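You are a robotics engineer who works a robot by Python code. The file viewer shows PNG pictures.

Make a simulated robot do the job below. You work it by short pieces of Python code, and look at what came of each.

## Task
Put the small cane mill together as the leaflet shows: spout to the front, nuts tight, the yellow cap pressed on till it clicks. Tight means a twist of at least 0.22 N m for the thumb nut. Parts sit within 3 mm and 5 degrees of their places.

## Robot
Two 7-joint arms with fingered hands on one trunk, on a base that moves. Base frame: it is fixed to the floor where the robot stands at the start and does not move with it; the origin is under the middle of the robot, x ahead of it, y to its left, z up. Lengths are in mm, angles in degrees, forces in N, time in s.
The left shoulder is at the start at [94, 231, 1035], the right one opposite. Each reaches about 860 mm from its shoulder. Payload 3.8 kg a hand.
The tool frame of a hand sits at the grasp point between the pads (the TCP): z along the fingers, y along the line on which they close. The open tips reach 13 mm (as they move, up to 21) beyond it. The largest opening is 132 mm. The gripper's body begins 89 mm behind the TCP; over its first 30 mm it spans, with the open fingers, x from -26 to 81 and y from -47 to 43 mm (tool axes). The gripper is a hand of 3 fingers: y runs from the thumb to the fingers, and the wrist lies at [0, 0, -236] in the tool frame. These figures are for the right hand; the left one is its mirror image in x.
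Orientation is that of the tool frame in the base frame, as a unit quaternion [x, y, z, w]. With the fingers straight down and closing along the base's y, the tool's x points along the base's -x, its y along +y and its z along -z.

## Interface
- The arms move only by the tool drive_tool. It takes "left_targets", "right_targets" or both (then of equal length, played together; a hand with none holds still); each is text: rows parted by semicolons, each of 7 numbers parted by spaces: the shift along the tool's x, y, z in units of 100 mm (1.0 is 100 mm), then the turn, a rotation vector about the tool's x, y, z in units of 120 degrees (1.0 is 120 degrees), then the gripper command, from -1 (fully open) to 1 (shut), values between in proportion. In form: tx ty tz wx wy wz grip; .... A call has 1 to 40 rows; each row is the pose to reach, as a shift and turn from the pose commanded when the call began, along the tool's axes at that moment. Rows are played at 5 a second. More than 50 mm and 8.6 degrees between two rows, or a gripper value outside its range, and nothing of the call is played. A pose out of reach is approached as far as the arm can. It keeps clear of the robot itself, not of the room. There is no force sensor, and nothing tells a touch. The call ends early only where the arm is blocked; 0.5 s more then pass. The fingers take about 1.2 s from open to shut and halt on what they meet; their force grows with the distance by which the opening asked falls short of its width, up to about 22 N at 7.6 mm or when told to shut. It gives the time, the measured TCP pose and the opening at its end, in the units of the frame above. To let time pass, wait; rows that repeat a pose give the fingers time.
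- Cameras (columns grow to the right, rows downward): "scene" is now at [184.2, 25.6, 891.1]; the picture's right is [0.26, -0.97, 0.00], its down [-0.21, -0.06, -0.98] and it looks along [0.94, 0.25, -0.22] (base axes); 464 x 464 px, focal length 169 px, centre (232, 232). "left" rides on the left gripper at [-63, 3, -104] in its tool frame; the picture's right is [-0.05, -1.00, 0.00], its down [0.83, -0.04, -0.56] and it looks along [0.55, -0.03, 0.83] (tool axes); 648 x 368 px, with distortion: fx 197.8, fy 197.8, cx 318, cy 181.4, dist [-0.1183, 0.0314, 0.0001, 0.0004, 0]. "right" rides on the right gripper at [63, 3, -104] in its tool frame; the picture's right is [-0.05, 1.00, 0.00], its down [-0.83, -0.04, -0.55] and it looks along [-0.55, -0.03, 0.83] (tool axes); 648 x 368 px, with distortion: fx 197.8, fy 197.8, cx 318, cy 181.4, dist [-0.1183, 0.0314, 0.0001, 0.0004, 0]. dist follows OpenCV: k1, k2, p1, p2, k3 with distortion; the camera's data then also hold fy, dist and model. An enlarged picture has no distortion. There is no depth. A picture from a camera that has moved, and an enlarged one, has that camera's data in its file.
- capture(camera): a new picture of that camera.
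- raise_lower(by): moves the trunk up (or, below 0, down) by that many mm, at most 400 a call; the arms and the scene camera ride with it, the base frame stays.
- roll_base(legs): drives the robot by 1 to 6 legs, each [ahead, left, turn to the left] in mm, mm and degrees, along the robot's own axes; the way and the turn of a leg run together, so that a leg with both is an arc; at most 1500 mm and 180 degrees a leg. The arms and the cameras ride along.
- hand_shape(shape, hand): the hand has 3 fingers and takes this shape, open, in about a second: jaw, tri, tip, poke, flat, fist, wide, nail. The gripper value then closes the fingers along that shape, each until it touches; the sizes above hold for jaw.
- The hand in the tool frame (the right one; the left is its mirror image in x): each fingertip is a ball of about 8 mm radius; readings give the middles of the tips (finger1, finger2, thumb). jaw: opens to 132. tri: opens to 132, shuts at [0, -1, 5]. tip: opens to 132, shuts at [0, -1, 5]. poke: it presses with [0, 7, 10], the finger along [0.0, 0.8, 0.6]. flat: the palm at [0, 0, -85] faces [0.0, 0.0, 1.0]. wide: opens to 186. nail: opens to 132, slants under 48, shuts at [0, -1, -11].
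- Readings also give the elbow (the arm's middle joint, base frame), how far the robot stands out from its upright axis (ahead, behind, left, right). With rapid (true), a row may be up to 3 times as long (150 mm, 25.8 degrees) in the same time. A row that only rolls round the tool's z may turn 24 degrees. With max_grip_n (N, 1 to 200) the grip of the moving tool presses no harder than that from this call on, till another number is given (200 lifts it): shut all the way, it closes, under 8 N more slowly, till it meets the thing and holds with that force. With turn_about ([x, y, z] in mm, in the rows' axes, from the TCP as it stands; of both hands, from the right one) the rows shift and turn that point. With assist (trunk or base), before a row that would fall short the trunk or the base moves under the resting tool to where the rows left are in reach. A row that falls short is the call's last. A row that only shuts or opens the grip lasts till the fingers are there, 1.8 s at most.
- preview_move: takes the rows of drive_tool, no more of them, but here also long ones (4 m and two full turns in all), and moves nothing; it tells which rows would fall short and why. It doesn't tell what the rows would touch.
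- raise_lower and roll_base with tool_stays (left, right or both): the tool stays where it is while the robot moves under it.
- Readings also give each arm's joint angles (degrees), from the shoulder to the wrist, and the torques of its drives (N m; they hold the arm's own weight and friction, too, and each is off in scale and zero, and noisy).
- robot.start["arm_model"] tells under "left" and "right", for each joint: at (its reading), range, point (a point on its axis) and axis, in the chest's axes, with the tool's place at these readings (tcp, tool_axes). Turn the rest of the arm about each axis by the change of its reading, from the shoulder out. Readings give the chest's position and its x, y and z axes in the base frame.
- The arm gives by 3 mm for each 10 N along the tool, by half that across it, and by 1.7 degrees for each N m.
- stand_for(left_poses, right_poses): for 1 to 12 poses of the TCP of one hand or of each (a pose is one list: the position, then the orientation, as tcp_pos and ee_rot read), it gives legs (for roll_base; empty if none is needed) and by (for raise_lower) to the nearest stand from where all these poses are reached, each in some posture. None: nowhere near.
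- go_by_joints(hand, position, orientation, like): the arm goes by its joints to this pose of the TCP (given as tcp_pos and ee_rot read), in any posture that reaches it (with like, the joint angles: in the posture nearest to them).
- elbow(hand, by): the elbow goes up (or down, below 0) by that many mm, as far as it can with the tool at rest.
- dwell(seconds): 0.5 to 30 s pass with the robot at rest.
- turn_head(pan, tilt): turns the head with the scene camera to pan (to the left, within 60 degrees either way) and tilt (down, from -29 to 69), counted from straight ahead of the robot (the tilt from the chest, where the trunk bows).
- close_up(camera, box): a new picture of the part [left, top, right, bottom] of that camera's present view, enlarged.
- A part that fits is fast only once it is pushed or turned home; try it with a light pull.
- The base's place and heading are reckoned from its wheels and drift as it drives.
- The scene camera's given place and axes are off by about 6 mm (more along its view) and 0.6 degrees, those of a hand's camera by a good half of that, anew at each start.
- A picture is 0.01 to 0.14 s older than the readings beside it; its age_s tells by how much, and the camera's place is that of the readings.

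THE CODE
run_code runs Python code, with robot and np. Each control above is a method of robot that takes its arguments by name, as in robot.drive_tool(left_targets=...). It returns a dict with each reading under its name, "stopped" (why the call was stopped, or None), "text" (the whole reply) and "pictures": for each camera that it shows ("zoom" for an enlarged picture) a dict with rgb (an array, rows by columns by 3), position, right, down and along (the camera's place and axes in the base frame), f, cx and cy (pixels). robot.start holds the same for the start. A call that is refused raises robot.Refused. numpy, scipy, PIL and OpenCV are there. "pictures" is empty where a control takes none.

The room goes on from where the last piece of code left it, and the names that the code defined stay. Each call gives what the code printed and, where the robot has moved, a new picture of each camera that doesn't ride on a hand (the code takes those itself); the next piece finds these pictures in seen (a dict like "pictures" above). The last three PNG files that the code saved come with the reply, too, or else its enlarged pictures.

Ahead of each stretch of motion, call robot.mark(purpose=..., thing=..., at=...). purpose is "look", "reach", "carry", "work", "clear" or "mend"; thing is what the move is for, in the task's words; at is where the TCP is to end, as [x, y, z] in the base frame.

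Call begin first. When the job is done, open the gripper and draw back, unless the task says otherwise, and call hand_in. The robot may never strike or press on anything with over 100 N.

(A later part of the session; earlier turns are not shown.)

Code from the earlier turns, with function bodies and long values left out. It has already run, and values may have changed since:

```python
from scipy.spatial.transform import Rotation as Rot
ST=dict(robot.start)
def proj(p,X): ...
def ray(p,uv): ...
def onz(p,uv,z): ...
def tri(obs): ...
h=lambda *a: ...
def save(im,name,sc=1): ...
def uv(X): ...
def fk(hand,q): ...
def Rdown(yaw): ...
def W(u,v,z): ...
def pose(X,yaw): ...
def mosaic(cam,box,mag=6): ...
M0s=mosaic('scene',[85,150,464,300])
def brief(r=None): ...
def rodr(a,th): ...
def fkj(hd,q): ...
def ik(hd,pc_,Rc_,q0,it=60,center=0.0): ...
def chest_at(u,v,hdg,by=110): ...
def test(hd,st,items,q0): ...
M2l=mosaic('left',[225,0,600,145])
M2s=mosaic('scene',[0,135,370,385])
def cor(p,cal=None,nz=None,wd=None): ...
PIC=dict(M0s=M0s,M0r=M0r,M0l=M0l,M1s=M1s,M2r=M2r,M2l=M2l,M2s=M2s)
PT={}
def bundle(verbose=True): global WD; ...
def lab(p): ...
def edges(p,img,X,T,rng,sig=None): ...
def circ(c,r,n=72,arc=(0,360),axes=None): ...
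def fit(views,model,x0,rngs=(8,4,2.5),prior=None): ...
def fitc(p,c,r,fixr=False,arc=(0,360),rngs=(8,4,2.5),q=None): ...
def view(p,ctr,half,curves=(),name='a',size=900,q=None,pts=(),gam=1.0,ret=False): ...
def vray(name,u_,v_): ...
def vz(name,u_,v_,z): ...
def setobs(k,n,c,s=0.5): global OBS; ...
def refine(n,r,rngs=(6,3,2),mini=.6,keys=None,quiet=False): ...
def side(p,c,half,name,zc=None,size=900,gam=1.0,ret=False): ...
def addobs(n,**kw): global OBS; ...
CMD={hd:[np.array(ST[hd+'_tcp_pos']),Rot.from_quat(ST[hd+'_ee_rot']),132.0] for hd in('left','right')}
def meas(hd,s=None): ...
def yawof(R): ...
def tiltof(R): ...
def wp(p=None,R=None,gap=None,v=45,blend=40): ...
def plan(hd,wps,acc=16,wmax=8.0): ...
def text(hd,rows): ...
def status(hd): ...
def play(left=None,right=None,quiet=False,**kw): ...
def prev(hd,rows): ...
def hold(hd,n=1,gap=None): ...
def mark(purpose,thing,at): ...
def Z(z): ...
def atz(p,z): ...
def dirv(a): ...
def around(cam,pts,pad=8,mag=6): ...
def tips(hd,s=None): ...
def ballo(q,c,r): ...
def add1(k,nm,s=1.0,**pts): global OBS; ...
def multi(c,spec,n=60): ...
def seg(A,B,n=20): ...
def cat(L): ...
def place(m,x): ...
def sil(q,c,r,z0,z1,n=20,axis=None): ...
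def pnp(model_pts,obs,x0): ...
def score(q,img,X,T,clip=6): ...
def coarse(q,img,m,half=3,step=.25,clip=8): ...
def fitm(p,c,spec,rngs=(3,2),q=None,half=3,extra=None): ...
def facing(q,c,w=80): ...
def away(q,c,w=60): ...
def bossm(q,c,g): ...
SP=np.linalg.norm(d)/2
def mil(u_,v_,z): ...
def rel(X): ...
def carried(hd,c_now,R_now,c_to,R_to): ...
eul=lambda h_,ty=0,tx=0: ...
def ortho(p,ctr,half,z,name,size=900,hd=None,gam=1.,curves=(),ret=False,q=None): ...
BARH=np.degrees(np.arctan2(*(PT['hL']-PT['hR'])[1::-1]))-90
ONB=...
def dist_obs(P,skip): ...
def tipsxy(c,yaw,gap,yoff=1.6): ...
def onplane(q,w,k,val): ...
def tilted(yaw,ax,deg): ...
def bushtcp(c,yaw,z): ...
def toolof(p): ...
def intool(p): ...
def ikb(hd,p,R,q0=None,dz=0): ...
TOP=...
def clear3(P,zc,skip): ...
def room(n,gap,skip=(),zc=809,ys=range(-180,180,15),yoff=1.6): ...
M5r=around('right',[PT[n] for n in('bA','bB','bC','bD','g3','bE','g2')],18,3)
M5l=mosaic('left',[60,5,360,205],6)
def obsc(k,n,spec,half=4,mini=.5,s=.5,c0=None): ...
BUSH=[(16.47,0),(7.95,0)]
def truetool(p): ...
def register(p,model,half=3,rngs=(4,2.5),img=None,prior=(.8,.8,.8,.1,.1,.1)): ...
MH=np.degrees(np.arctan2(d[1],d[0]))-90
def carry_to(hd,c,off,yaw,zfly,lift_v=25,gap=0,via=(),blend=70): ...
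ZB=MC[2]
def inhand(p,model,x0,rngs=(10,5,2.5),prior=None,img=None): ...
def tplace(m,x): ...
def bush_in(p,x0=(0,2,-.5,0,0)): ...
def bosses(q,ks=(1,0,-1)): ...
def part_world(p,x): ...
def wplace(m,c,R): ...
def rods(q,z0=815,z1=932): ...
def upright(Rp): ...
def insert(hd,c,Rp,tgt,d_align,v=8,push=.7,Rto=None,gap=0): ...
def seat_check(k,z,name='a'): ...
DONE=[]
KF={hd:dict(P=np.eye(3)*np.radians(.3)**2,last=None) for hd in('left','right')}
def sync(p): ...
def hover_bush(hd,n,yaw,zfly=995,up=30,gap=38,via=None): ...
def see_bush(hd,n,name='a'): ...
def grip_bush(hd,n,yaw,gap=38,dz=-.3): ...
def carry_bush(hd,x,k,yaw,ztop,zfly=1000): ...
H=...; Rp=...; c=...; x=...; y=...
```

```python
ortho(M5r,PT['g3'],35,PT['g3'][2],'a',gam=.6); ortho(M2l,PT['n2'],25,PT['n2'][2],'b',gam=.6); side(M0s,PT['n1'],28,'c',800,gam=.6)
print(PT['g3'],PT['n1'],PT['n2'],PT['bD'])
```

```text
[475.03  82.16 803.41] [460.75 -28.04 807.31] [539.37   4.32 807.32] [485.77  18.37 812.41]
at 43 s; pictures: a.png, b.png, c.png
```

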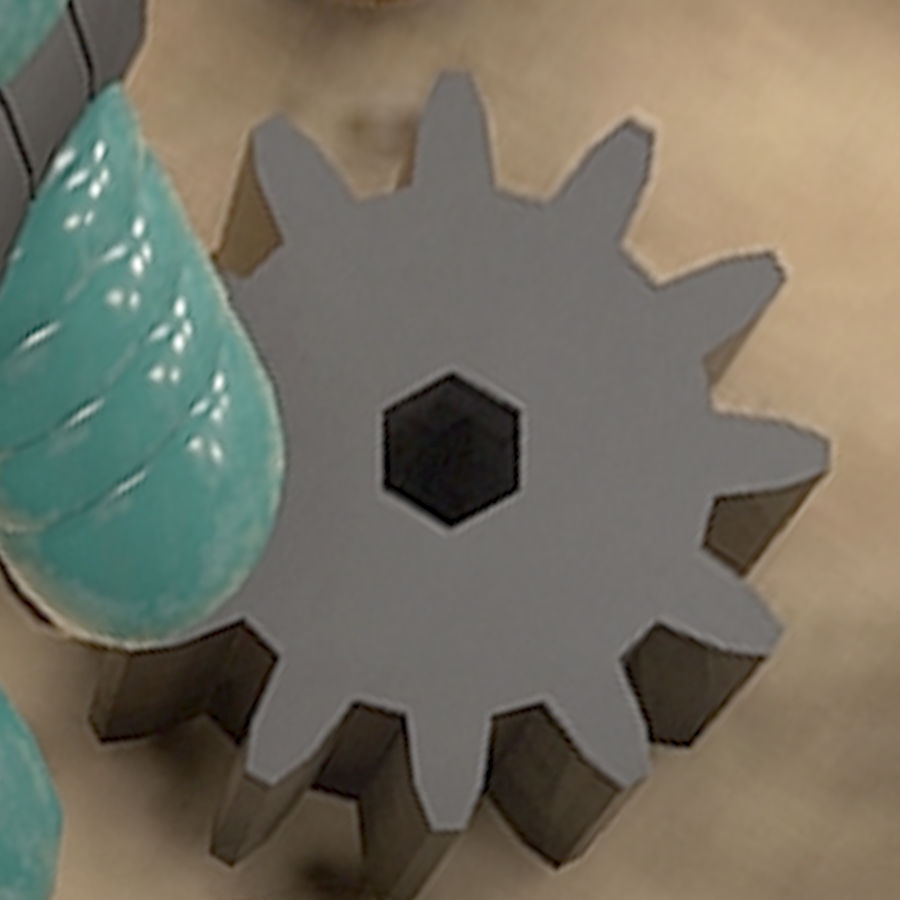

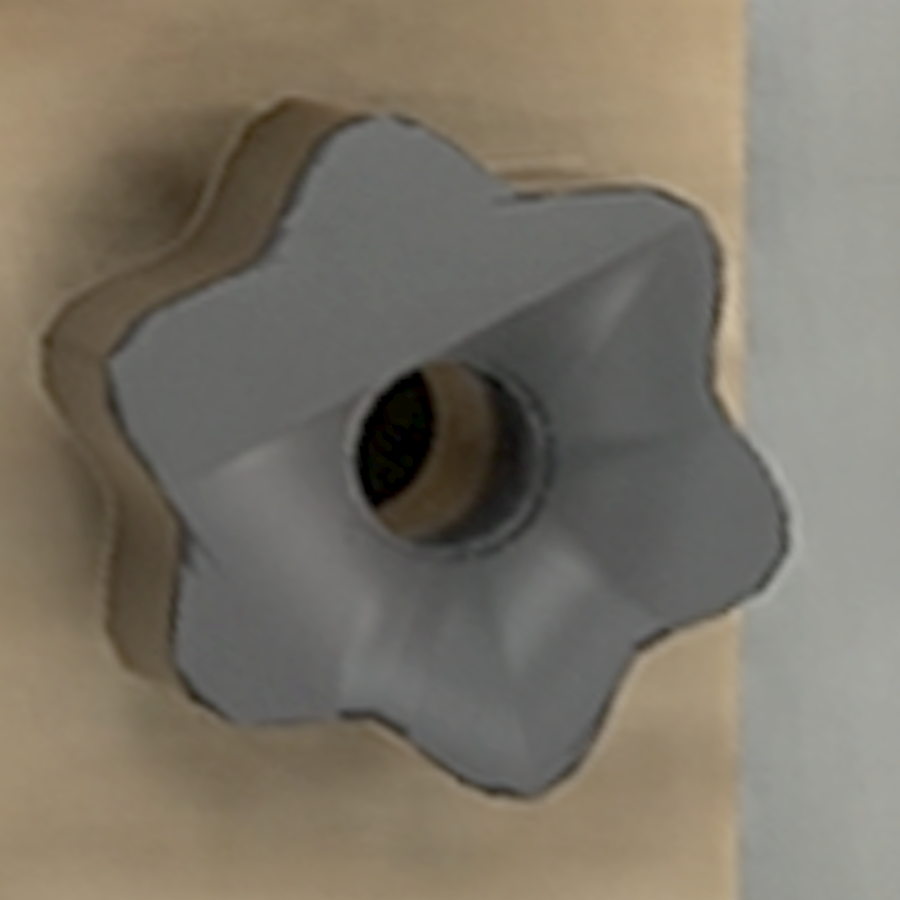

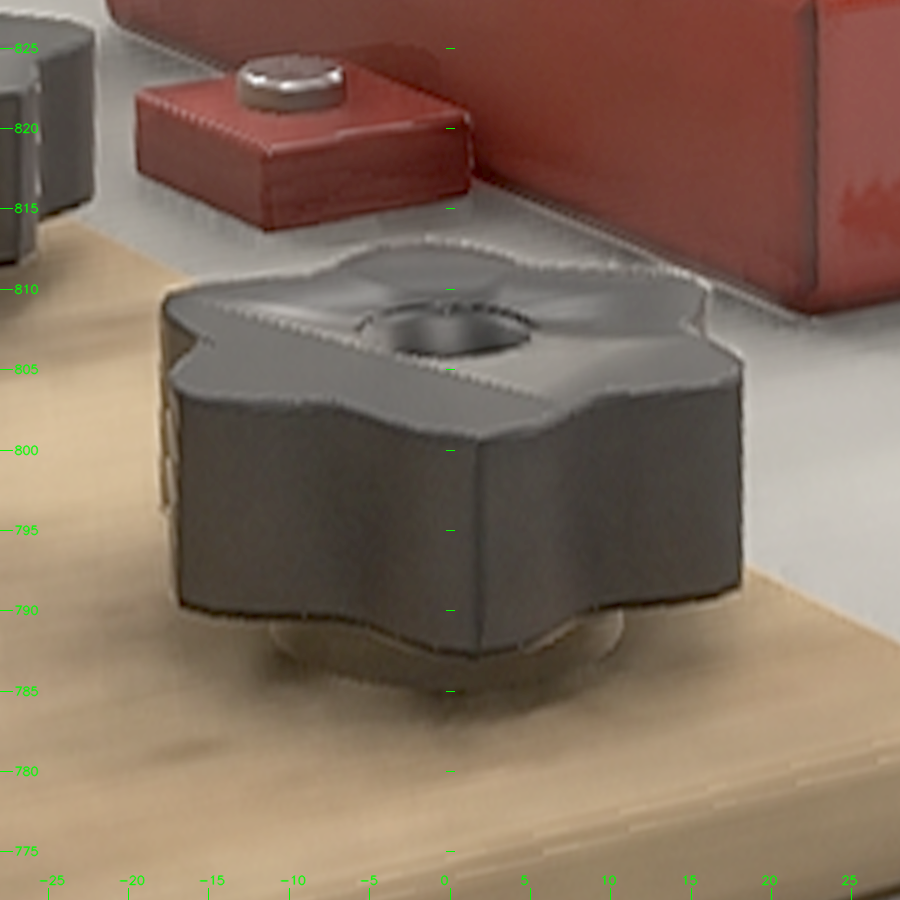

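```python
def poly(P,n=3,closed=True):
    P=np.array(P,float); return cat([seg(P[i],P[(i+1)%len(P)],n) if n>1 else ((P[i]+P[(i+1)%len(P)])[None]/2,(P[(i+1)%len(P)]-P[i])[None]/np.linalg.norm(P[(i+1)%len(P)]-P[i])) for i in range(len(P) if closed else len(P)-1)])
def rz(a): return Rot.from_euler('z',a,degrees=True)
def hexm(r,z=0,n=5):
    P=np.array([[r*np.cos(a),r*np.sin(a),z] for a in np.radians(np.arange(6)*60)])
    return cat([seg(P[i]*.9+P[(i+1)%6]*.1,P[i]*.1+P[(i+1)%6]*.9,n) for i in range(6)])
def gearm(g=(20.0,3.3,25.8,2.55,29.4,1.2),z=0):
    t=np.array([[g[0],-g[1],z],[g[2],-g[3],z],[g[4],-g[5],z],[g[4],g[5],z],[g[2],g[3],z],[g[0],g[1],z]])
    P=np.vstack([rz(30*k).apply(t) for k in range(12)])
    return cat([seg(P[i]*.8+P[(i+1)%72]*.2,P[i]*.2+P[(i+1)%72]*.8,2) for i in range(72)])
def nutm(g=(17.2,2.1,.3),z=0,n=120):
    a=np.arange(n)/n*2*np.pi; f=lambda a:(g[0]+g[1]*np.cos(6*a)+g[2]*np.cos(12*a))[:,None]*np.stack([np.cos(a),np.sin(a),0*a],1)
    T=f(a+1e-4)-f(a); return f(a)+Z(z),T/np.linalg.norm(T,axis=1,keepdims=True)
def fit_turn(p,m,c,period,rngs=(6,3,2),q=None,half=0):
    q=cor(p) if q is None else q; an=np.arange(0,period,1.); best=None
    for dx in(np.arange(-half,half+.01,.5)):
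        for dy in(np.arange(-half,half+.01,.5)):
            s=[score(q,lab(p),*place(m,[c[0]+dx,c[1]+dy,c[2],a])) for a in an]
            if best is None or max(s)>best[0]: best=(max(s),dx,dy,an[int(np.argmax(s))])
    x,i=fit([(q,lab(p))],lambda x,i:place(m,[x[0],x[1],c[2],x[2]]),[c[0]+best[1],c[1]+best[2],best[3]],rngs); return np.array([x[0],x[1],c[2],x[2]]),i
GG=np.array((20.0,3.3,25.8,2.55,29.4,1.2)); GM=cat([gearm(GG),hexm(6.1)]); ANG={}
for n in('g1','g2','g3'):
    for k in('M2l','M0l','M2r'):
        x_,i=fit_turn(PIC[k],GM,PT[n],60); print(n,k,x_[:2]-PT[n][:2],(x_[3]-MH)%60,i['inl'])
        if k=='M2l': ANG[n]=x_[3]
NG=np.array((17.2,2.1,.3))
for n in('n1','n2'):
    for k in('M2l','M0r','M2r'):
        x_,i=fit_turn(PIC[k],nutm(NG),PT[n],60); print(n,k,x_[:2]-PT[n][:2],(x_[3]-MH)%60,i['inl'])
        if k=='M2l': ANG[n]=x_[3]; xn=x_
x_,i=fit([(cor(M2l),lab(M2l))],lambda x,i:place(nutm(x[3:]),[x[0],x[1],xn[2],x[2]]),[xn[0],xn[1],xn[3],*NG],(3,2)); print(x_,i['inl']); NG=x_[3:]
x_,i=fit_turn(M5r,GM,PT['g3'],60); xg=x_
x_,i=fit([(cor(M5r),lab(M5r))],lambda x,i:place(cat([gearm([20.0,x[3],25.8,x[4],x[5],x[6]]),hexm(x[7])]),[x[0],x[1],xg[2],x[2]]),[xg[0],xg[1],xg[3],3.3,2.55,29.4,1.2,6.1],(3,2)); print(x_,i['inl'])
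GG=np.array([20.0,x_[3],25.8,x_[4],x_[5],x_[6]]); HEXR=x_[7]; GM=cat([gearm(GG),hexm(HEXR)])
def outline(n):
    if n[0]=='g': return place(gearm(GG),[*PT[n],ANG[n]])[0]
    if n in('n1','n2'): return place(nutm(NG),[*PT[n],ANG[n]])[0]
    if n=='bar': return place(poly([[-27.2,-146,0],[27.2,-146,0],[27.2,146,0],[-27.2,146,0]],150),[*atz(PT['h2'],816),BARH])[0]
    if n=='arm': return place(poly([[-9,-68,0],[9,-68,0],[9,68,0],[-9,68,0]],70),[*atz((PT['crank']+PT['hand'])/2,816),MH])[0]
    return circ(atz(ONB[n][0] if n not in PT else PT[n],TOP[n]-.7),ONB[n][1])[0]
def fingers(c,yaw,gap,zc,yoff):
    """spheres along the fingers: (centres, radii)"""
    a=(gap+16.3)/2; dip=np.interp(a,[20,50,75],[33,51,68]); pip=np.interp(a,[20,50,75],[47,53,62]); C=[];r=[]
    for x_,sg in((12,1),(-12,1),(0,-1)):
        for (y0,z0,r0),(y1,z1,r1) in(((a,0,8.2),(dip,-23,9.5)),((dip,-23,9.5),(pip,-55,11.5)),((pip,-55,11.5),(30,-95,13))):
            for t in np.linspace(0,1,6): C.append([x_,sg*(y0+(y1-y0)*t)-yoff,z0+(z1-z0)*t]); r.append(r0+(r1-r0)*t)
    return atz(c,zc)+Rdown(yaw).apply(np.array(C)),np.array(r)
def room(n,gap,skip=(),zc=808.5,ys=range(-180,180,10),yoff=1.6,c=None):
    O=np.vstack([outline(m) for m in ONB if m!=n and m not in skip]); out=[]
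    for y_ in ys:
        C,r=fingers(PT[n] if c is None else c,MH+y_,gap,zc,yoff); d=np.hypot(np.linalg.norm(C[:,None,:2]-O[None,:,:2],axis=2),np.maximum(0,C[:,None,2]-O[None,:,2])); out.append(f'{y_}:{(d.min(1)-r).min():.0f}')
    print(n,'without',skip,' '.join(out))
room('bD',37);room('bE',36,['bar']);room('bF',37,['bar']);room('bA',38)
```

```text
g1 M2l [0.07 0.06] 53.97601678296997 0.69
g1 M0l [ 0.09 -0.07] 54.09216012073946 0.64
g1 M2r [0.09 0.15] 54.040321567658125 0.67
g2 M2l [-0.33 -0.06] 59.54896364277966 0.68
g2 M0l [-0.3  -0.14] 59.5304532212196 0.67
g2 M2r [-0.24 -0.1 ] 59.54232161078788 0.59
g3 M2l [-0.07 -0.13] 59.495175702408524 0.67
g3 M0l [ 0.01 -0.08] 59.47241277227752 0.64
g3 M2r [-0.01 -0.06] 59.54000357265565 0.64
n1 M2l [-0.3  -0.01] 32.026517980268956 0.63
n1 M0r [0.15 0.19] 32.48816114073954 0.6
n1 M2r [-0.04  0.05] 31.13974950207234 0.42
n2 M2l [-0.36 -0.31] 13.723875490191205 0.67
n2 M0r [0.04 0.13] 14.167899209109315 0.62
n2 M2r [-0.27  0.37] 14.680070329210096 0.62
[539.01   3.98  36.09  17.32   2.05   0.01] 0.77
[475.03  82.02  21.69   3.39   2.68  29.4    1.25   6.15] 0.71
bD without () -180:2 -170:4 -160:2 -150:0 -140:1 -130:4 -120:5 -110:2 -100:0 -90:1 -80:4 -70:3 -60:-1 -50:-3 -40:-2 -30:1 -20:3 -10:4 0:2 10:2 20:3 30:3 40:3 50:0 60:0 70:2 80:5 90:1 100:-2 110:-2 120:0 130:4 140:1 150:-1 160:-2 170:-0
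bE without ['bar'] -180:-9 -170:-8 -160:-0 -150:-1 -140:-2 -130:-1 -120:1 -110:-1 -100:-1 -90:-3 -80:-3 -70:-0 -60:1 -50:-2 -40:-9 -30:-9 -20:-9 -10:-11 0:-10 10:-9 20:-11 30:-4 40:-0 50:-0 60:-2 70:-3 80:-2 90:-0 100:-0 110:-2 120:-3 130:-2 140:1 150:-6 160:-10 170:-9
bF without ['bar'] -180:-5 -170:-6 -160:-5 -150:-2 -140:3 -130:7 -120:7 -110:3 -100:-0 -90:-4 -80:-7 -70:-7 -60:-5 -50:-0 -40:-1 -30:-4 -20:-6 -10:-5 0:-3 10:-1 20:-4 30:-5 40:-5 50:-3 60:-2 70:-6 80:-7 90:-6 100:-2 110:-2 120:-6 130:-7 140:-6 150:-3 160:1 170:-3
bA without () -180:15 -170:10 -160:5 -150:1 -140:-1 -130:-1 -120:-3 -110:-3 -100:-2 -90:-1 -80:-1 -70:-3 -60:-3 -50:-2 -40:-0 -30:1 -20:4 -10:9 0:13 10:18 20:17 30:13 40:8 50:3 60:-0 70:-2 80:-1 90:-3 100:-3 110:-0 120:-0 130:2 140:6 150:11 160:16 170:20
at 43 s; pictures: none, as the robot has not moved
```

```python
y=MH-77
rows=hover_bush('right','bD',y,gap=37,via=mil(-35,200,995)); rows+=rows[-1:]
play(right=rows)
H=see_bush('right','bD')
```

```text
right t=46.4 meas [484.2  18.9 843.5] yaw -54.62 tilt [ 0.46 -0.36] | meas-cmd [-0.26  1.45  1.09] rot [-0.37 -0.46  0.2 ] gap 37.7 tips [[12.0, 25.9, 4.6], [-12.2, 28.2, 5.2], [-0.1, -27.7, 3.8]]
   q [111.3, 17.7, -83.3, 99.5, 88.1, -81.4, 92.5] tq [15.97, 3.87, 4.8, 0.58, -0.04, 0.06, -0.12]
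register right [-0.1  -2.69  1.22 -0.    0.   -0.  ] inl 0.97
sync right [-0.39 -0.22  0.45] [-0.28 -0.48  0.06] -> [ 0.01 -0.04  0.03]
at 46 s; pictures: scene, a.png
```

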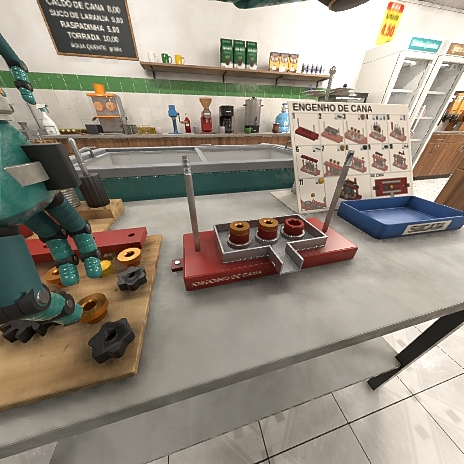

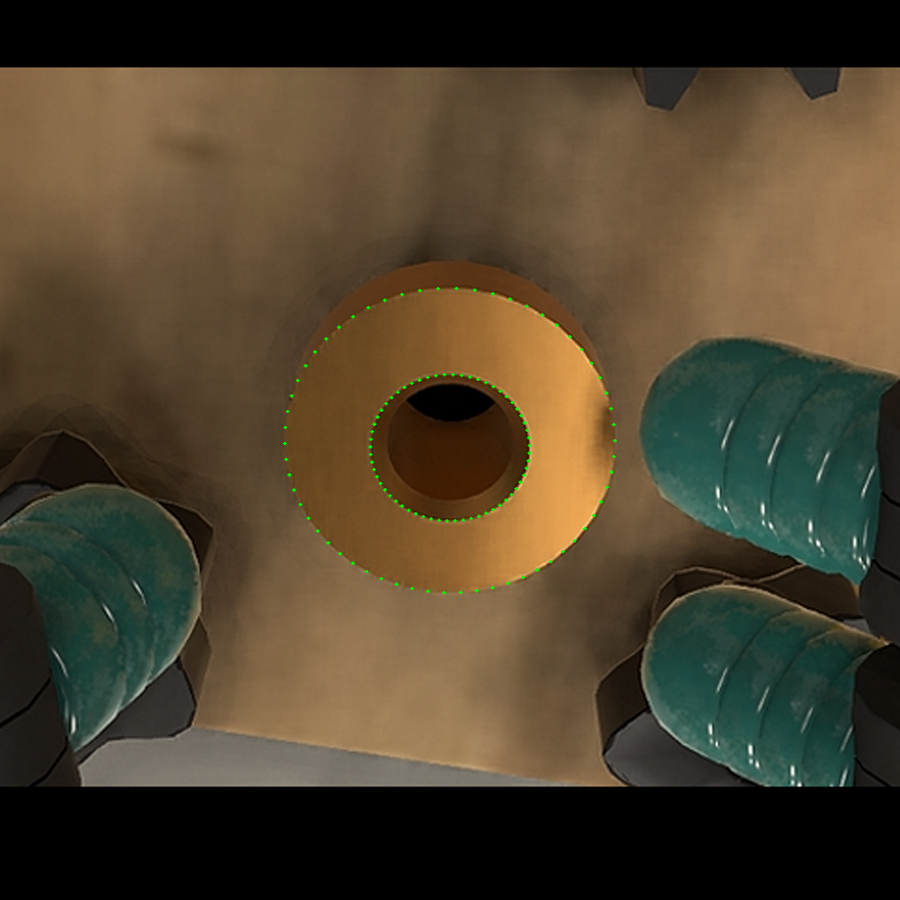

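```python
x=grip_bush('right','bD',y,gap=37)
if abs(ST['right_finger_gap']-25)<2.5:
    mark('carry','third lower bush',mil(0,-SP,ZB+8)); y=MH-75
    rows=carry_bush('right',x,-1,y,ZB+32); play(right=rows+rows[-1:]); del ONB['bD']
    H=around('right',[mil(a,b,ZB) for a in(-25,25) for b in(-75,20)]+[CMD['right'][0]+[a,b,0] for a in(-20,20) for b in(-20,20)],4,4)
    x,m,q=bush_in(H,x); view(H,x[:3],40,[m],'a',q=q)
    mod=lambda q:cat([bosses(q,(-1,)),multi(mil(0,0,ZB+8),BUSH)])
    register(H,mod,half=4,prior=(1.5,1.5,1.5,.08,.08,.08)); view(H,mil(0,-30,ZB),60,[mod(cor(H))],'b',gam=.7)
    c,Rp=part_world(H,x); print('bush bottom',rel(c+Rp.apply([0,0,-22])))
```

```text
right t=48.5 meas [484.9  18.1 812.3] yaw -54.67 tilt [ 0.46 -0.37] | meas-cmd [0.44 0.65 0.19] rot [-0.37 -0.46  0.15] gap 25.8 tips [[12.1, 19.8, 4.9], [-12.3, 20.6, 4.8], [0.2, -20.2, 3.2]]
   q [108.4, 16.6, -85.8, 98.3, 84.8, -79.3, 92.3] tq [15.66, 3.01, 4.46, 0.58, 0.02, 0.12, -0.11]
bush in tool [ 0.93  1.73 -1.59  0.62  0.05] 0.8 0.13
right t=52.0 meas [ 671.7 -236.8  871.4] yaw -52.87 tilt [ 0.41 -0.46] | meas-cmd [-0.32  1.53  1.86] rot [-0.46 -0.41 -0.05] gap 25.9 tips [[12.3, 19.2, 4.2], [-12.4, 18.8, 5.2], [0.2, -20.2, 3.2]]
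   q [93.1, 71.0, -72.3, 122.4, 88.6, -83.8, 58.1] tq [13.99, 5.37, 4.22, 0.78, 0.02, 0.04, -0.15]
bush in tool [ 0.73  2.04 -1.98  1.26  0.62] 0.81 0.11
register right [ 0.25 -0.37 -0.72 -0.   -0.    0.01] inl 0.44
bush bottom [  0.13 -51.42 850.66]
at 52 s; pictures: scene, a.png, b.png
```

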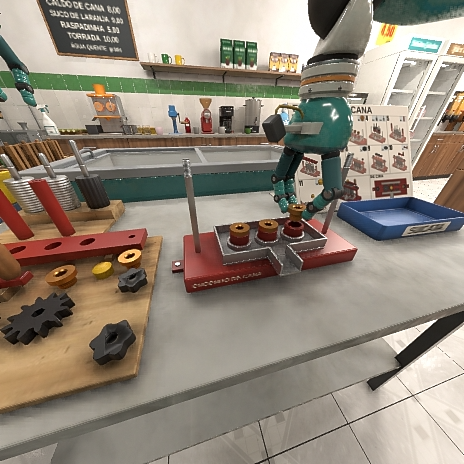

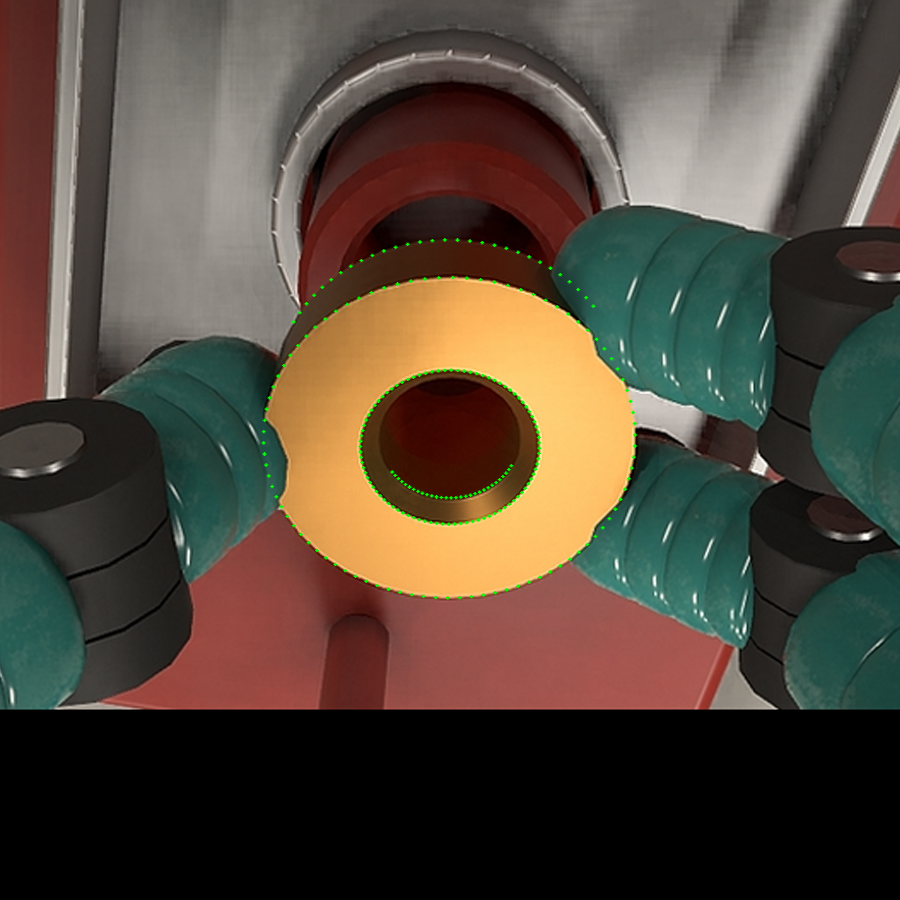

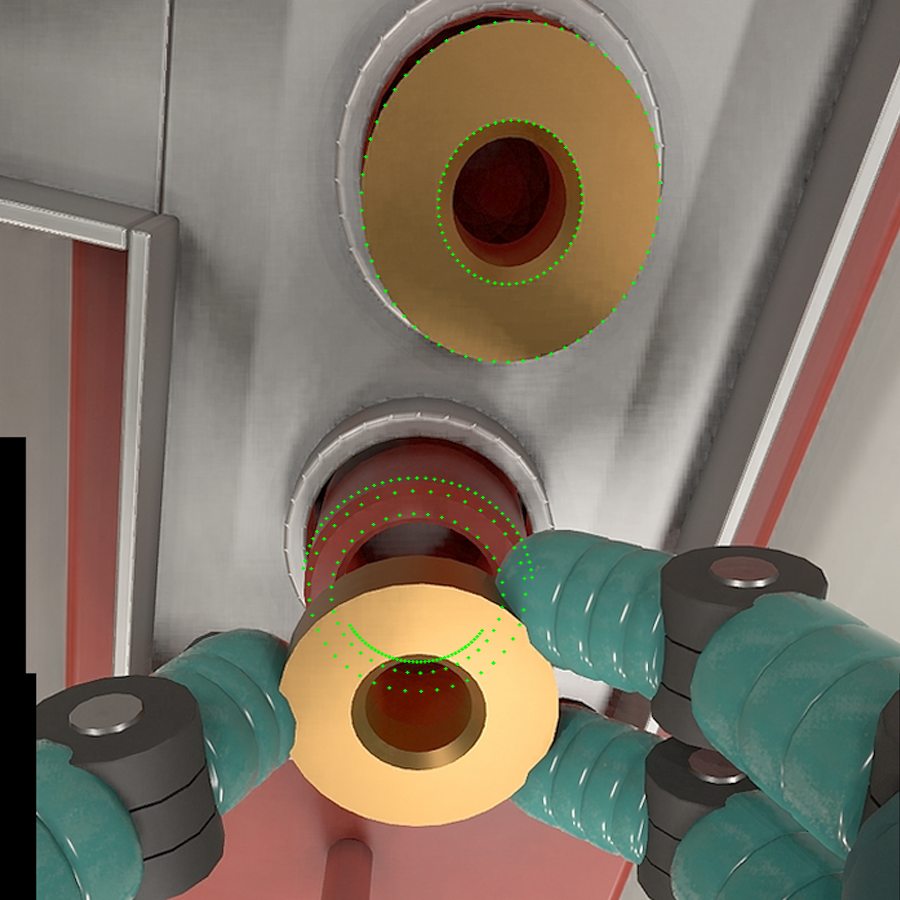

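```python
sync(H)
play(right=insert('right',c,Rp,mil(0,-SP,ZB+8),17,push=0))
mark('clear','third lower bush',CMD['right'][0]+Z(30))
play(right=hold('right',1,38),quiet=True)
seat_check(-1,ZB+8,'c'); DONE.append(-1)
M6l=around('left',[atz(PT[n],z)+[a,b,0] for n in('r1','r2','r3','sp1','sp2') for z in(885,PT[n][2]) for a in(-22,22) for b in(-22,22)],2,6); PIC['M6l']=M6l
ortho(M6l,PT['r2'],14,PT['r2'][2],'a',gam=.8); side(M2s,PT['r3'],30,'b',945,gam=.8)
```

```text
sync right [0.05 0.56 1.14] [-0.44 -0.32 -0.15] -> [-0.08 -0.04  0.  ]
right t=53.3 meas [ 672.1 -238.2  846.9] yaw -52.98 tilt [1.23 0.16] | meas-cmd [0.4  0.15 1.79] rot [-0.47 -0.14 -0.17] gap 25.9 tips [[12.3, 19.2, 4.2], [-12.0, 19.4, 3.9], [0.2, -20.2, 3.2]]
   q [92.3, 71.1, -75.2, 123.4, 84.9, -80.4, 59.2] tq [13.14, 4.52, 3.63, 0.4, 0.1, 0.06, -0.21]
register scene [ 1.15 -0.12 -0.   -0.   -0.   -0.01] inl 0.65
bush top [ -0.06 -52.07 847.76] 0.85
at 54 s; pictures: scene, c.png, a.png, b.png
```

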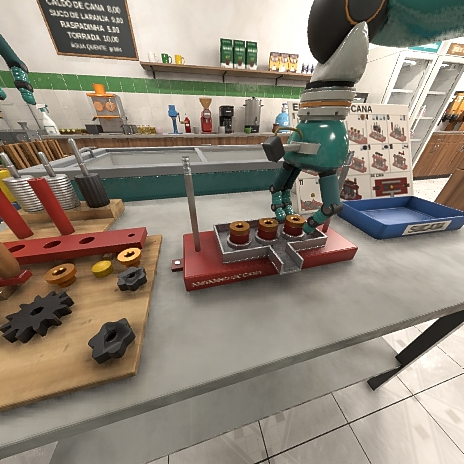

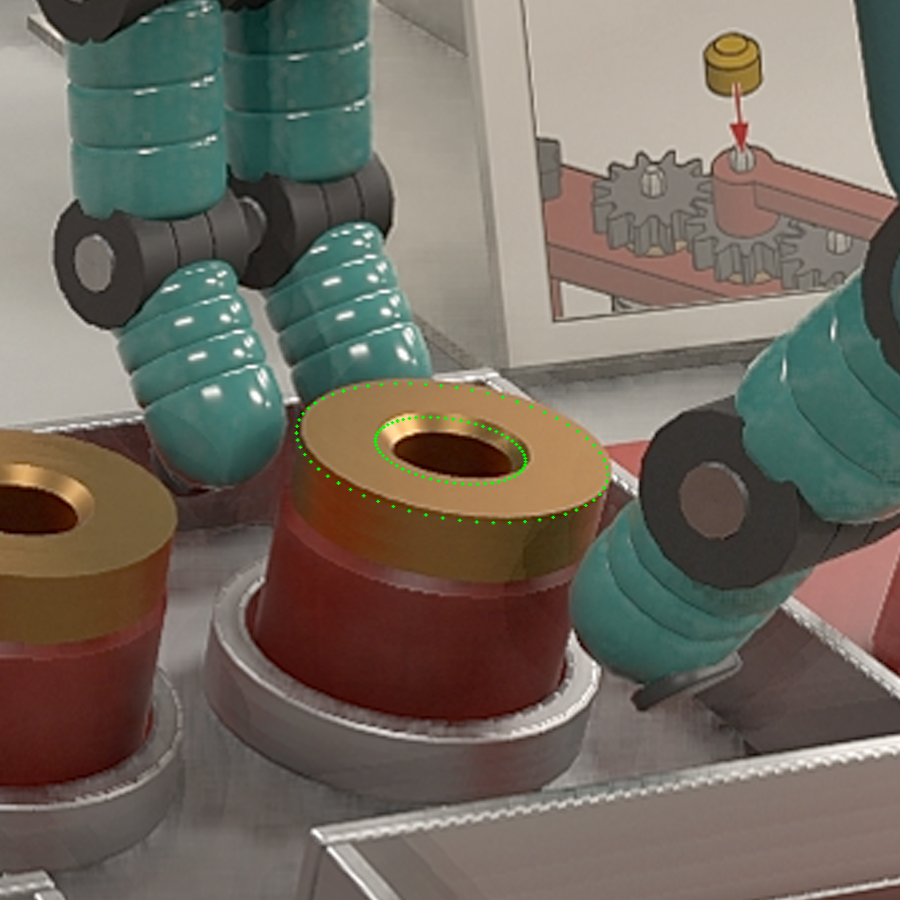

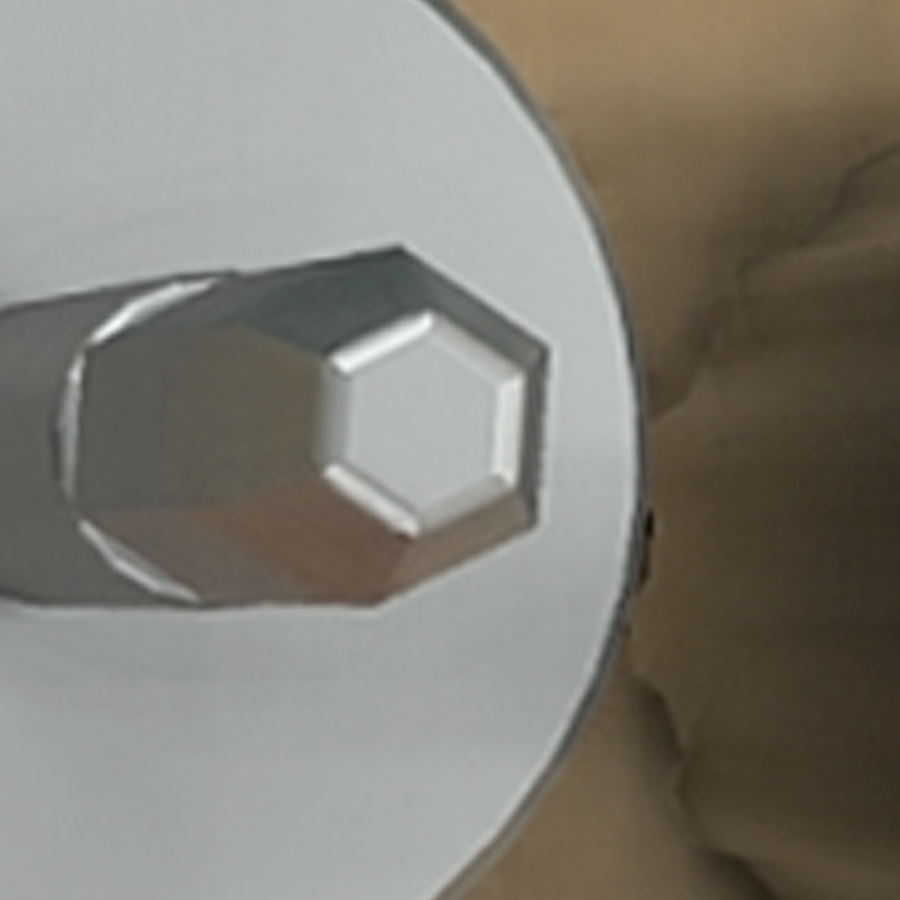

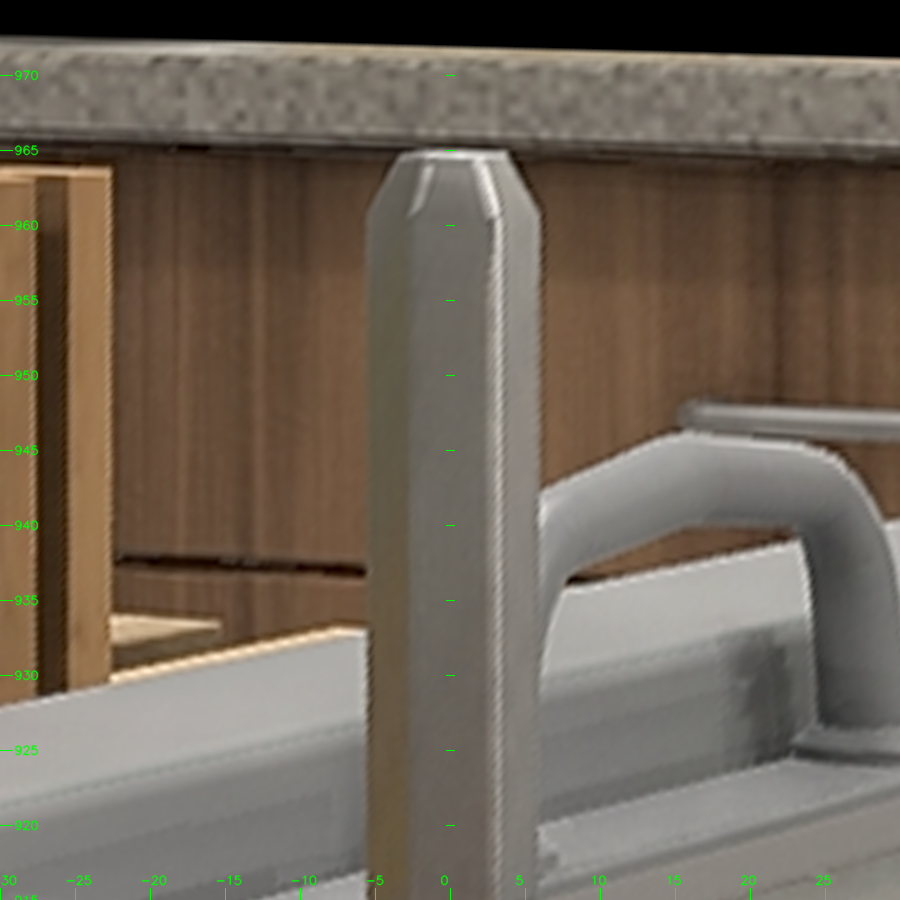

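```python
RL={'r1':51.3,'r2':51.3,'r3':76.2}
def fluted(g=(23.4,.5),n=144):
    a=np.arange(n)/n*2*np.pi; f=lambda a:(g[0]+g[1]*np.cos(16*a))[:,None]*np.stack([np.cos(a),np.sin(a),0*a],1); T=f(a+1e-4)-f(a); return f(a),T/np.linalg.norm(T,axis=1,keepdims=True)
def shaftm(cam,L,low=True):
    """hex end of a roller's shaft as seen from cam (in the roller's frame; origin on the body's top)"""
    out=[hexm(3.5,L-.25,5)]; V_=np.array([[np.cos(a),np.sin(a),0] for a in np.radians(np.arange(6)*60)])
    for i in range(6):
        A,B=V_[i]*5.62+Z(L-4),V_[(i+1)%6]*5.62+Z(L-4); n_=(V_[i]+V_[(i+1)%6])/3**.5
        vis=(cam-A)@n_>0; visp=(cam-A)@((V_[i]+V_[i-1])/3**.5)>0
        if not vis and (cam-A)@(n_*4+Z(1.85))>0: out.append(seg(A*.9+B*.1,A*.1+B*.9,5))
        if vis!=visp: out.append(seg(V_[i]*5.62+Z(28),A,10))
    return cat(out)
def rollm(cam,n,top=True):
    q={'position':cam}; o=np.zeros(3); out=[shaftm(cam,RL[n]),sil(q,o,5.85,2,25,8),multi(o,[(5.85,0,facing(q,o,75))],14)]
    if top: out.append(multi(o,[(RTOP,0)],72) if n!='r3' else multi(o,[(23.6,0)],72))
    return cat(out)
def wmodel(q,f,x):
    """model f(cam in the part's frame) placed at x = position, heading[, tilts]"""
    R=Rot.from_euler('ZYX',[x[3],x[5] if len(x)>4 else 0,x[4] if len(x)>4 else 0],degrees=True); return R,np.array(x[:3]),R.inv().apply(q['position']-np.array(x[:3]))
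def fit_part(views,f,x0,free,rngs=(6,3,2),prior=None):
    x=np.array(x0,float)
    for rg in rngs:
        ms=[f(wmodel(v[0],f,x)[2]) for v in views]
        def mod(z,i): y=x.copy(); y[free]=z; return place(ms[i],y)
        z,info=fit(views,mod,x[free],(rg,),prior=None if prior is None else prior); x[free]=z
    return x,info,[place(m,x) for m in ms]
RTOP=23.0
c,r_,i=fitc(M5l,atz(PT['r2'],PT['r2'][2]-51.3),23); print(c,r_,i['inl']); RTOP=r_
ROLL={}
for n in('r1','r2','r3'):
    q=cor(M5l); c0=PT[n]-Z(RL[n]); c0,i=fitm(M5l,c0,[(RTOP if n!='r3' else 23.6,0)],half=3)
    f=lambda cam:rollm(cam,n)
    sc=[score(q,lab(M5l),*place(f(wmodel(q,f,[*c0,a])[2]),[*c0,a])) for a in range(60)]
    x_,i,ms=fit_part([(q,lab(M5l))],f,[*c0,np.argmax(sc),0,0],[0,1,3,4,5]); ROLL[n]=x_
    print(n,x_,'hex',(x_[3]-MH)%60,i['inl'])
    view(M5l,x_[:3]+Z(25),40,ms,{'r1':'a','r2':'b','r3':'c'}[n],gam=.7)
```

```text
[726.35 305.1  887.81] 22.99916081676778 0.93
r1 [704.57 371.71 887.81  16.29  -0.14   0.06] hex 54.10596570099111 0.65
r2 [726.33 305.12 887.81  16.61   0.08  -0.08] hex 54.43199585366894 0.73
r3 [748.07 238.69 887.62  25.83   0.31   0.03] hex 3.6491285179866964 0.36
at 54 s; pictures: a.png, b.png, c.png
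```

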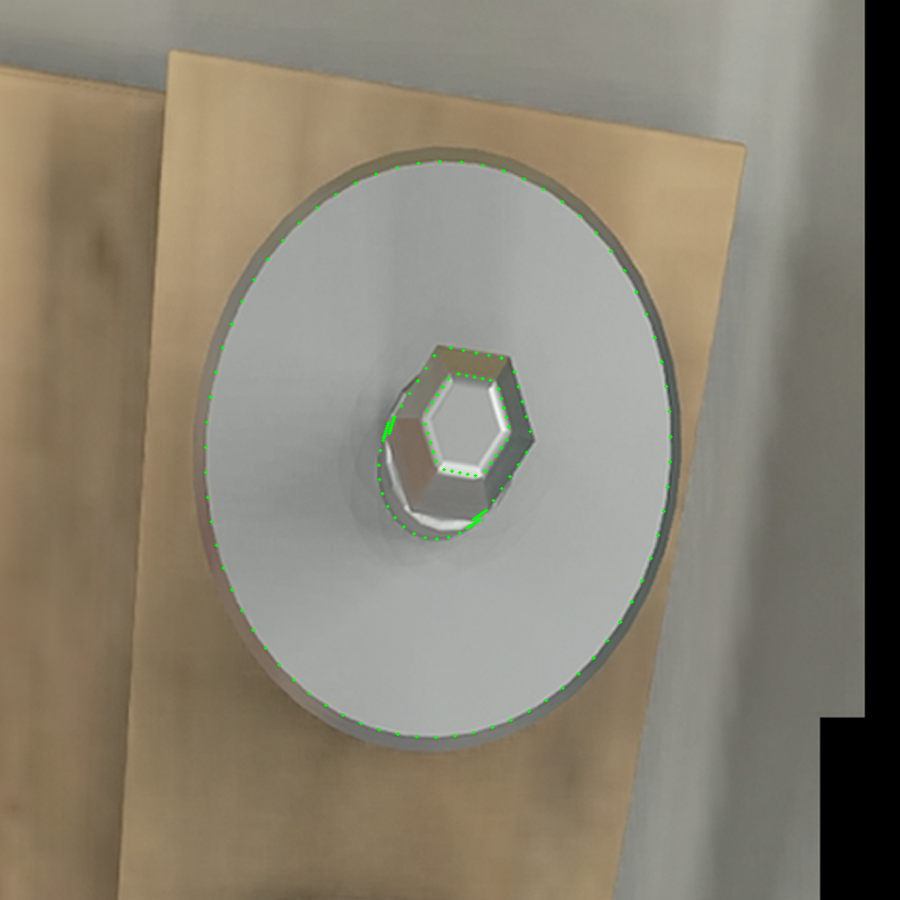

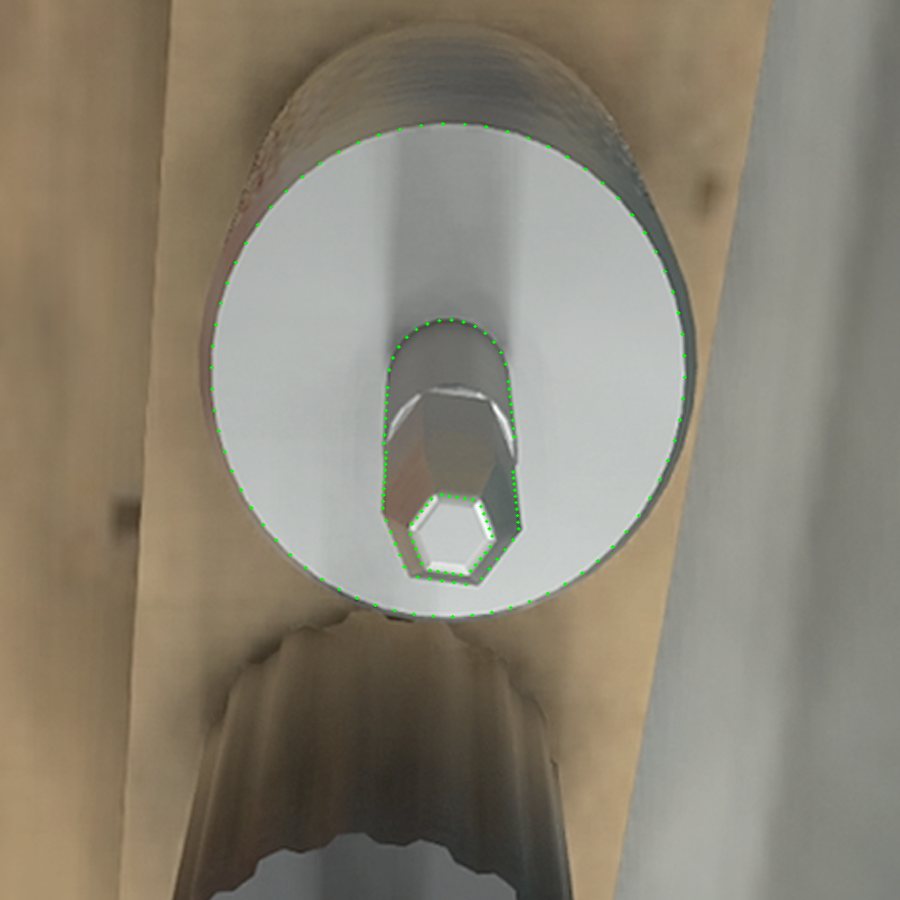

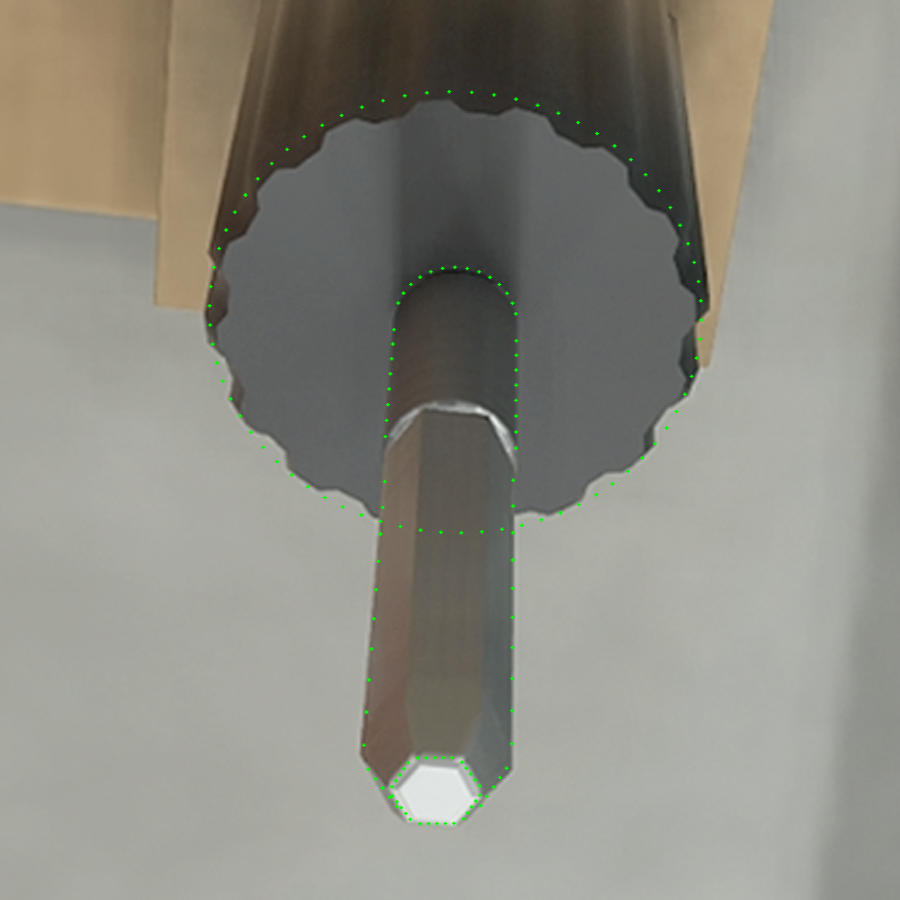

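```python
sync(M5l)
ROLL['r3'][3]=ROLL['r2'][3]
def rolltcp(c,yaw,z): return atz(np.asarray(c[:3])-Rdown(yaw).apply([0,1.1,0]),z)
p0=CMD['right'][0]
rR=plan('right',[wp(p0+Z(25),CMD['right'][1],38,v=30,blend=10),wp(atz(p0,1000),None,None,blend=40),wp(mil(-70,-340,1010),MH-60,40)])
y=MH+95; g=rolltcp(ROLL['r2'],y,878)
rL=plan('left',[wp(g+Z(90),y,62,blend=30),wp(g+Z(25),y,62)]); rL+=rL[-1:]
prev('left',plan('left',[wp(g+Z(90),y,62,blend=30),wp(g,y,62),wp(g+Z(140),y,62)]))
g1=rolltcp(ROLL['r1'],y,878); prev('left',plan('left',[wp(g1+Z(130),y,62,blend=30),wp(g1,y,62),wp(g1+Z(60),y,62)]))
mark('reach','first ribbed roller (left hand); right hand draws back',g)
play(left=rL,right=rR)
def see_roll(n,name='a'):
    c=ROLL[n][:3]; H=around('left',[c+[a,b,z] for a in(-25,25) for b in(-25,25) for z in(0,)]+[c+Z(RL[n]+3)+[a,b,0] for a in(-8,8) for b in(-8,8)],3,4)
    f=lambda q:place(rollm(wmodel(q,None,ROLL[n][:4])[2],n),ROLL[n][:4])
    register(H,f,half=5,prior=(1.5,1.5,1.5,.05,.05,.05)); sync(H); view(H,c+Z(20),50,[f(cor(H))],name); return H
H=see_roll('r2')
```

```text
sync left [-0.87 -1.38 -1.12] [-0.03  0.05 -0.01] -> [-0.01  0.02 -0.  ]
9 rows: every row is in reach
left fingertips at the last pose, as now bent (base frame): [[684.0, 298.0, 1014.0], [695.0, 277.0, 1014.0], [766.0, 327.0, 1015.0]]
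8 rows: left hand would fall short: row 2, 3, 4, 8 (row 2: the arm is stretched; short by 10.0 mm and 1.0 degrees; the last pose is in reach with the trunk moved by -50.0 mm; with assist the robot looks for a place from which the rows are in reach)
left fingertips at the last pose, as now bent (base frame): [[663.0, 365.0, 934.0], [674.0, 343.0, 934.0], [745.0, 393.0, 935.0]]
left t=57.2 meas [728.6 308.1 903.6] yaw 117.23 tilt [-0.23  0.28] | meas-cmd [1.29 2.48 0.6 ] rot [0.28 0.23 0.05] gap 61.4 tips [[-11.9, 38.5, 4.4], [11.8, 39.0, 4.9], [-0.2, -40.9, 4.4]]
   q [115.2, 43.7, -111.1, 34.1, -56.0, 80.5, 14.3] tq [18.39, 4.2, 2.82, -2.47, 0.12, -0.09, 0.11]
right t=57.2 meas [ 713.3 -529.5 1013.9] yaw -37.81 tilt [0.55 0.18] | meas-cmd [-3.54  0.41  3.9 ] rot [ 0.18 -0.55  0.01] gap 40.6 tips [[12.4, 27.5, 5.3], [-11.3, 26.9, 5.1], [0.1, -27.8, 4.5]]
   q [92.1, 123.2, -66.6, 115.2, 112.2, -88.3, -12.9] tq [4.45, 5.44, 3.95, -1.62, -0.01, 0.05, -0.15]
register left [-0.34 -0.89  0.14  0.01  0.29 -0.  ] inl 0.62
sync left [0.87 1.96 0.73] [0.17 0.44 0.06] -> [0.19 0.05 0.02]
at 57 s; pictures: scene, a.png
```

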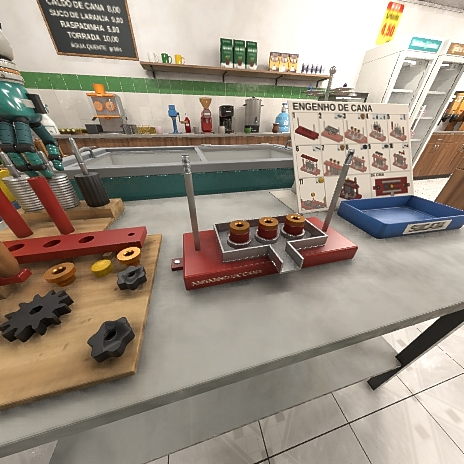

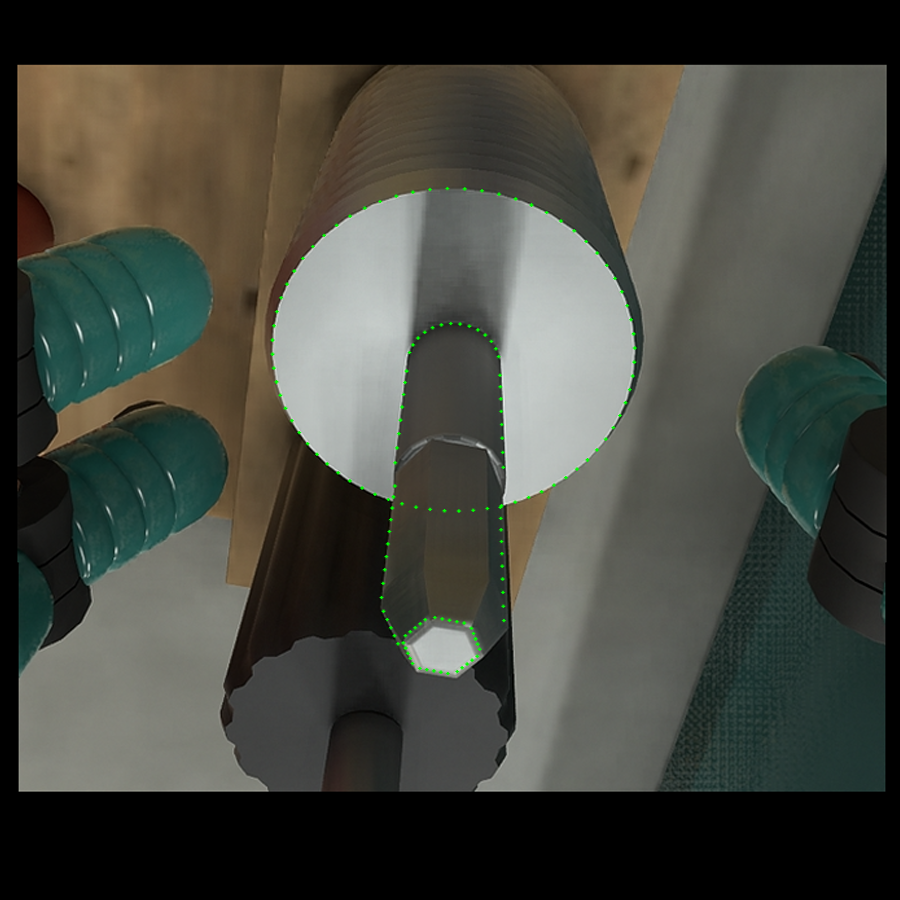

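```python
g=rolltcp(ROLL['r2'],y,878)
play(left=plan('left',[wp(g+Z(14),y,62,v=20,blend=6),wp(g,y,62,v=14)]),quiet=True)
play(left=hold('left',1,0))
def roll_in(p,n,x0,rngs=(12,6,3,2),img=None):
    q=intool(p); x=np.array(x0,float); img=lab(p) if img is None else img
    for rg in rngs:
        R=Rot.from_rotvec([x[3],x[4],0],degrees=True)*rz(x[5])*Rot.from_quat([0,1,0,0]); cam=R.inv().apply(q['position']-x[:3])
        m=cat([rollm(cam,n),multi([0,0,0],[(RBOT,-ZBOT,facing({'position':cam},np.zeros(3),55))],30)])
        x,i=fit([(q,img)],lambda x,i:tplace(m,x),x,(rg,),prior=[2,2,2,2,2,5])
    print('roller in tool',x,i['inl'],i['med']); return x,tplace(m,x),q
RBOT,ZBOT=24.0,73.0
def tool_guess(hd,c,ang):
    P,R=CMD[hd][:2]; return [*R.inv().apply(np.asarray(c[:3])-P),0,0,yawof(R)-ang]
def roll_pic(n):
    P=CMD['left'][0]; return around('left',[P+[a,b,z] for a in(-27,27) for b in(-27,27) for z in(10,-70)]+[P+Z(RL[n]+(14 if n!='r3' else 5))+[a,b,0] for a in(-8,8) for b in(-8,8)],3,4)
G=roll_pic('r2'); x,m,q=roll_in(G,'r2',tool_guess('left',ROLL['r2'],ROLL['r2'][3])); view(G,x[:3],60,[m],'a',q=q)
c,Rp=part_world(G,x); print(c,Rp.as_euler('ZYX',degrees=True))
```

```text
left t=59.8 meas [727.9 304.3 878.2] yaw 117.23 tilt [-0.23  0.28] | meas-cmd [ 0.59 -1.32  0.2 ] rot [0.28 0.23 0.05] gap 41.1 tips [[-12.0, 27.7, 4.9], [11.8, 28.2, 5.6], [0.1, -29.3, 4.3]]
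   q [113.3, 43.8, -111.1, 36.4, -56.5, 77.5, 15.6] tq [18.22, 4.27, 3.15, -2.55, 0.19, 0.26, 0.03]
roller in tool [ -0.79   0.36 -11.05   0.33   0.15  89.41] 0.58 0.28
[726.81 305.85 888.36] [27.95 -0.26  0.02]
at 60 s; pictures: scene, a.png
```

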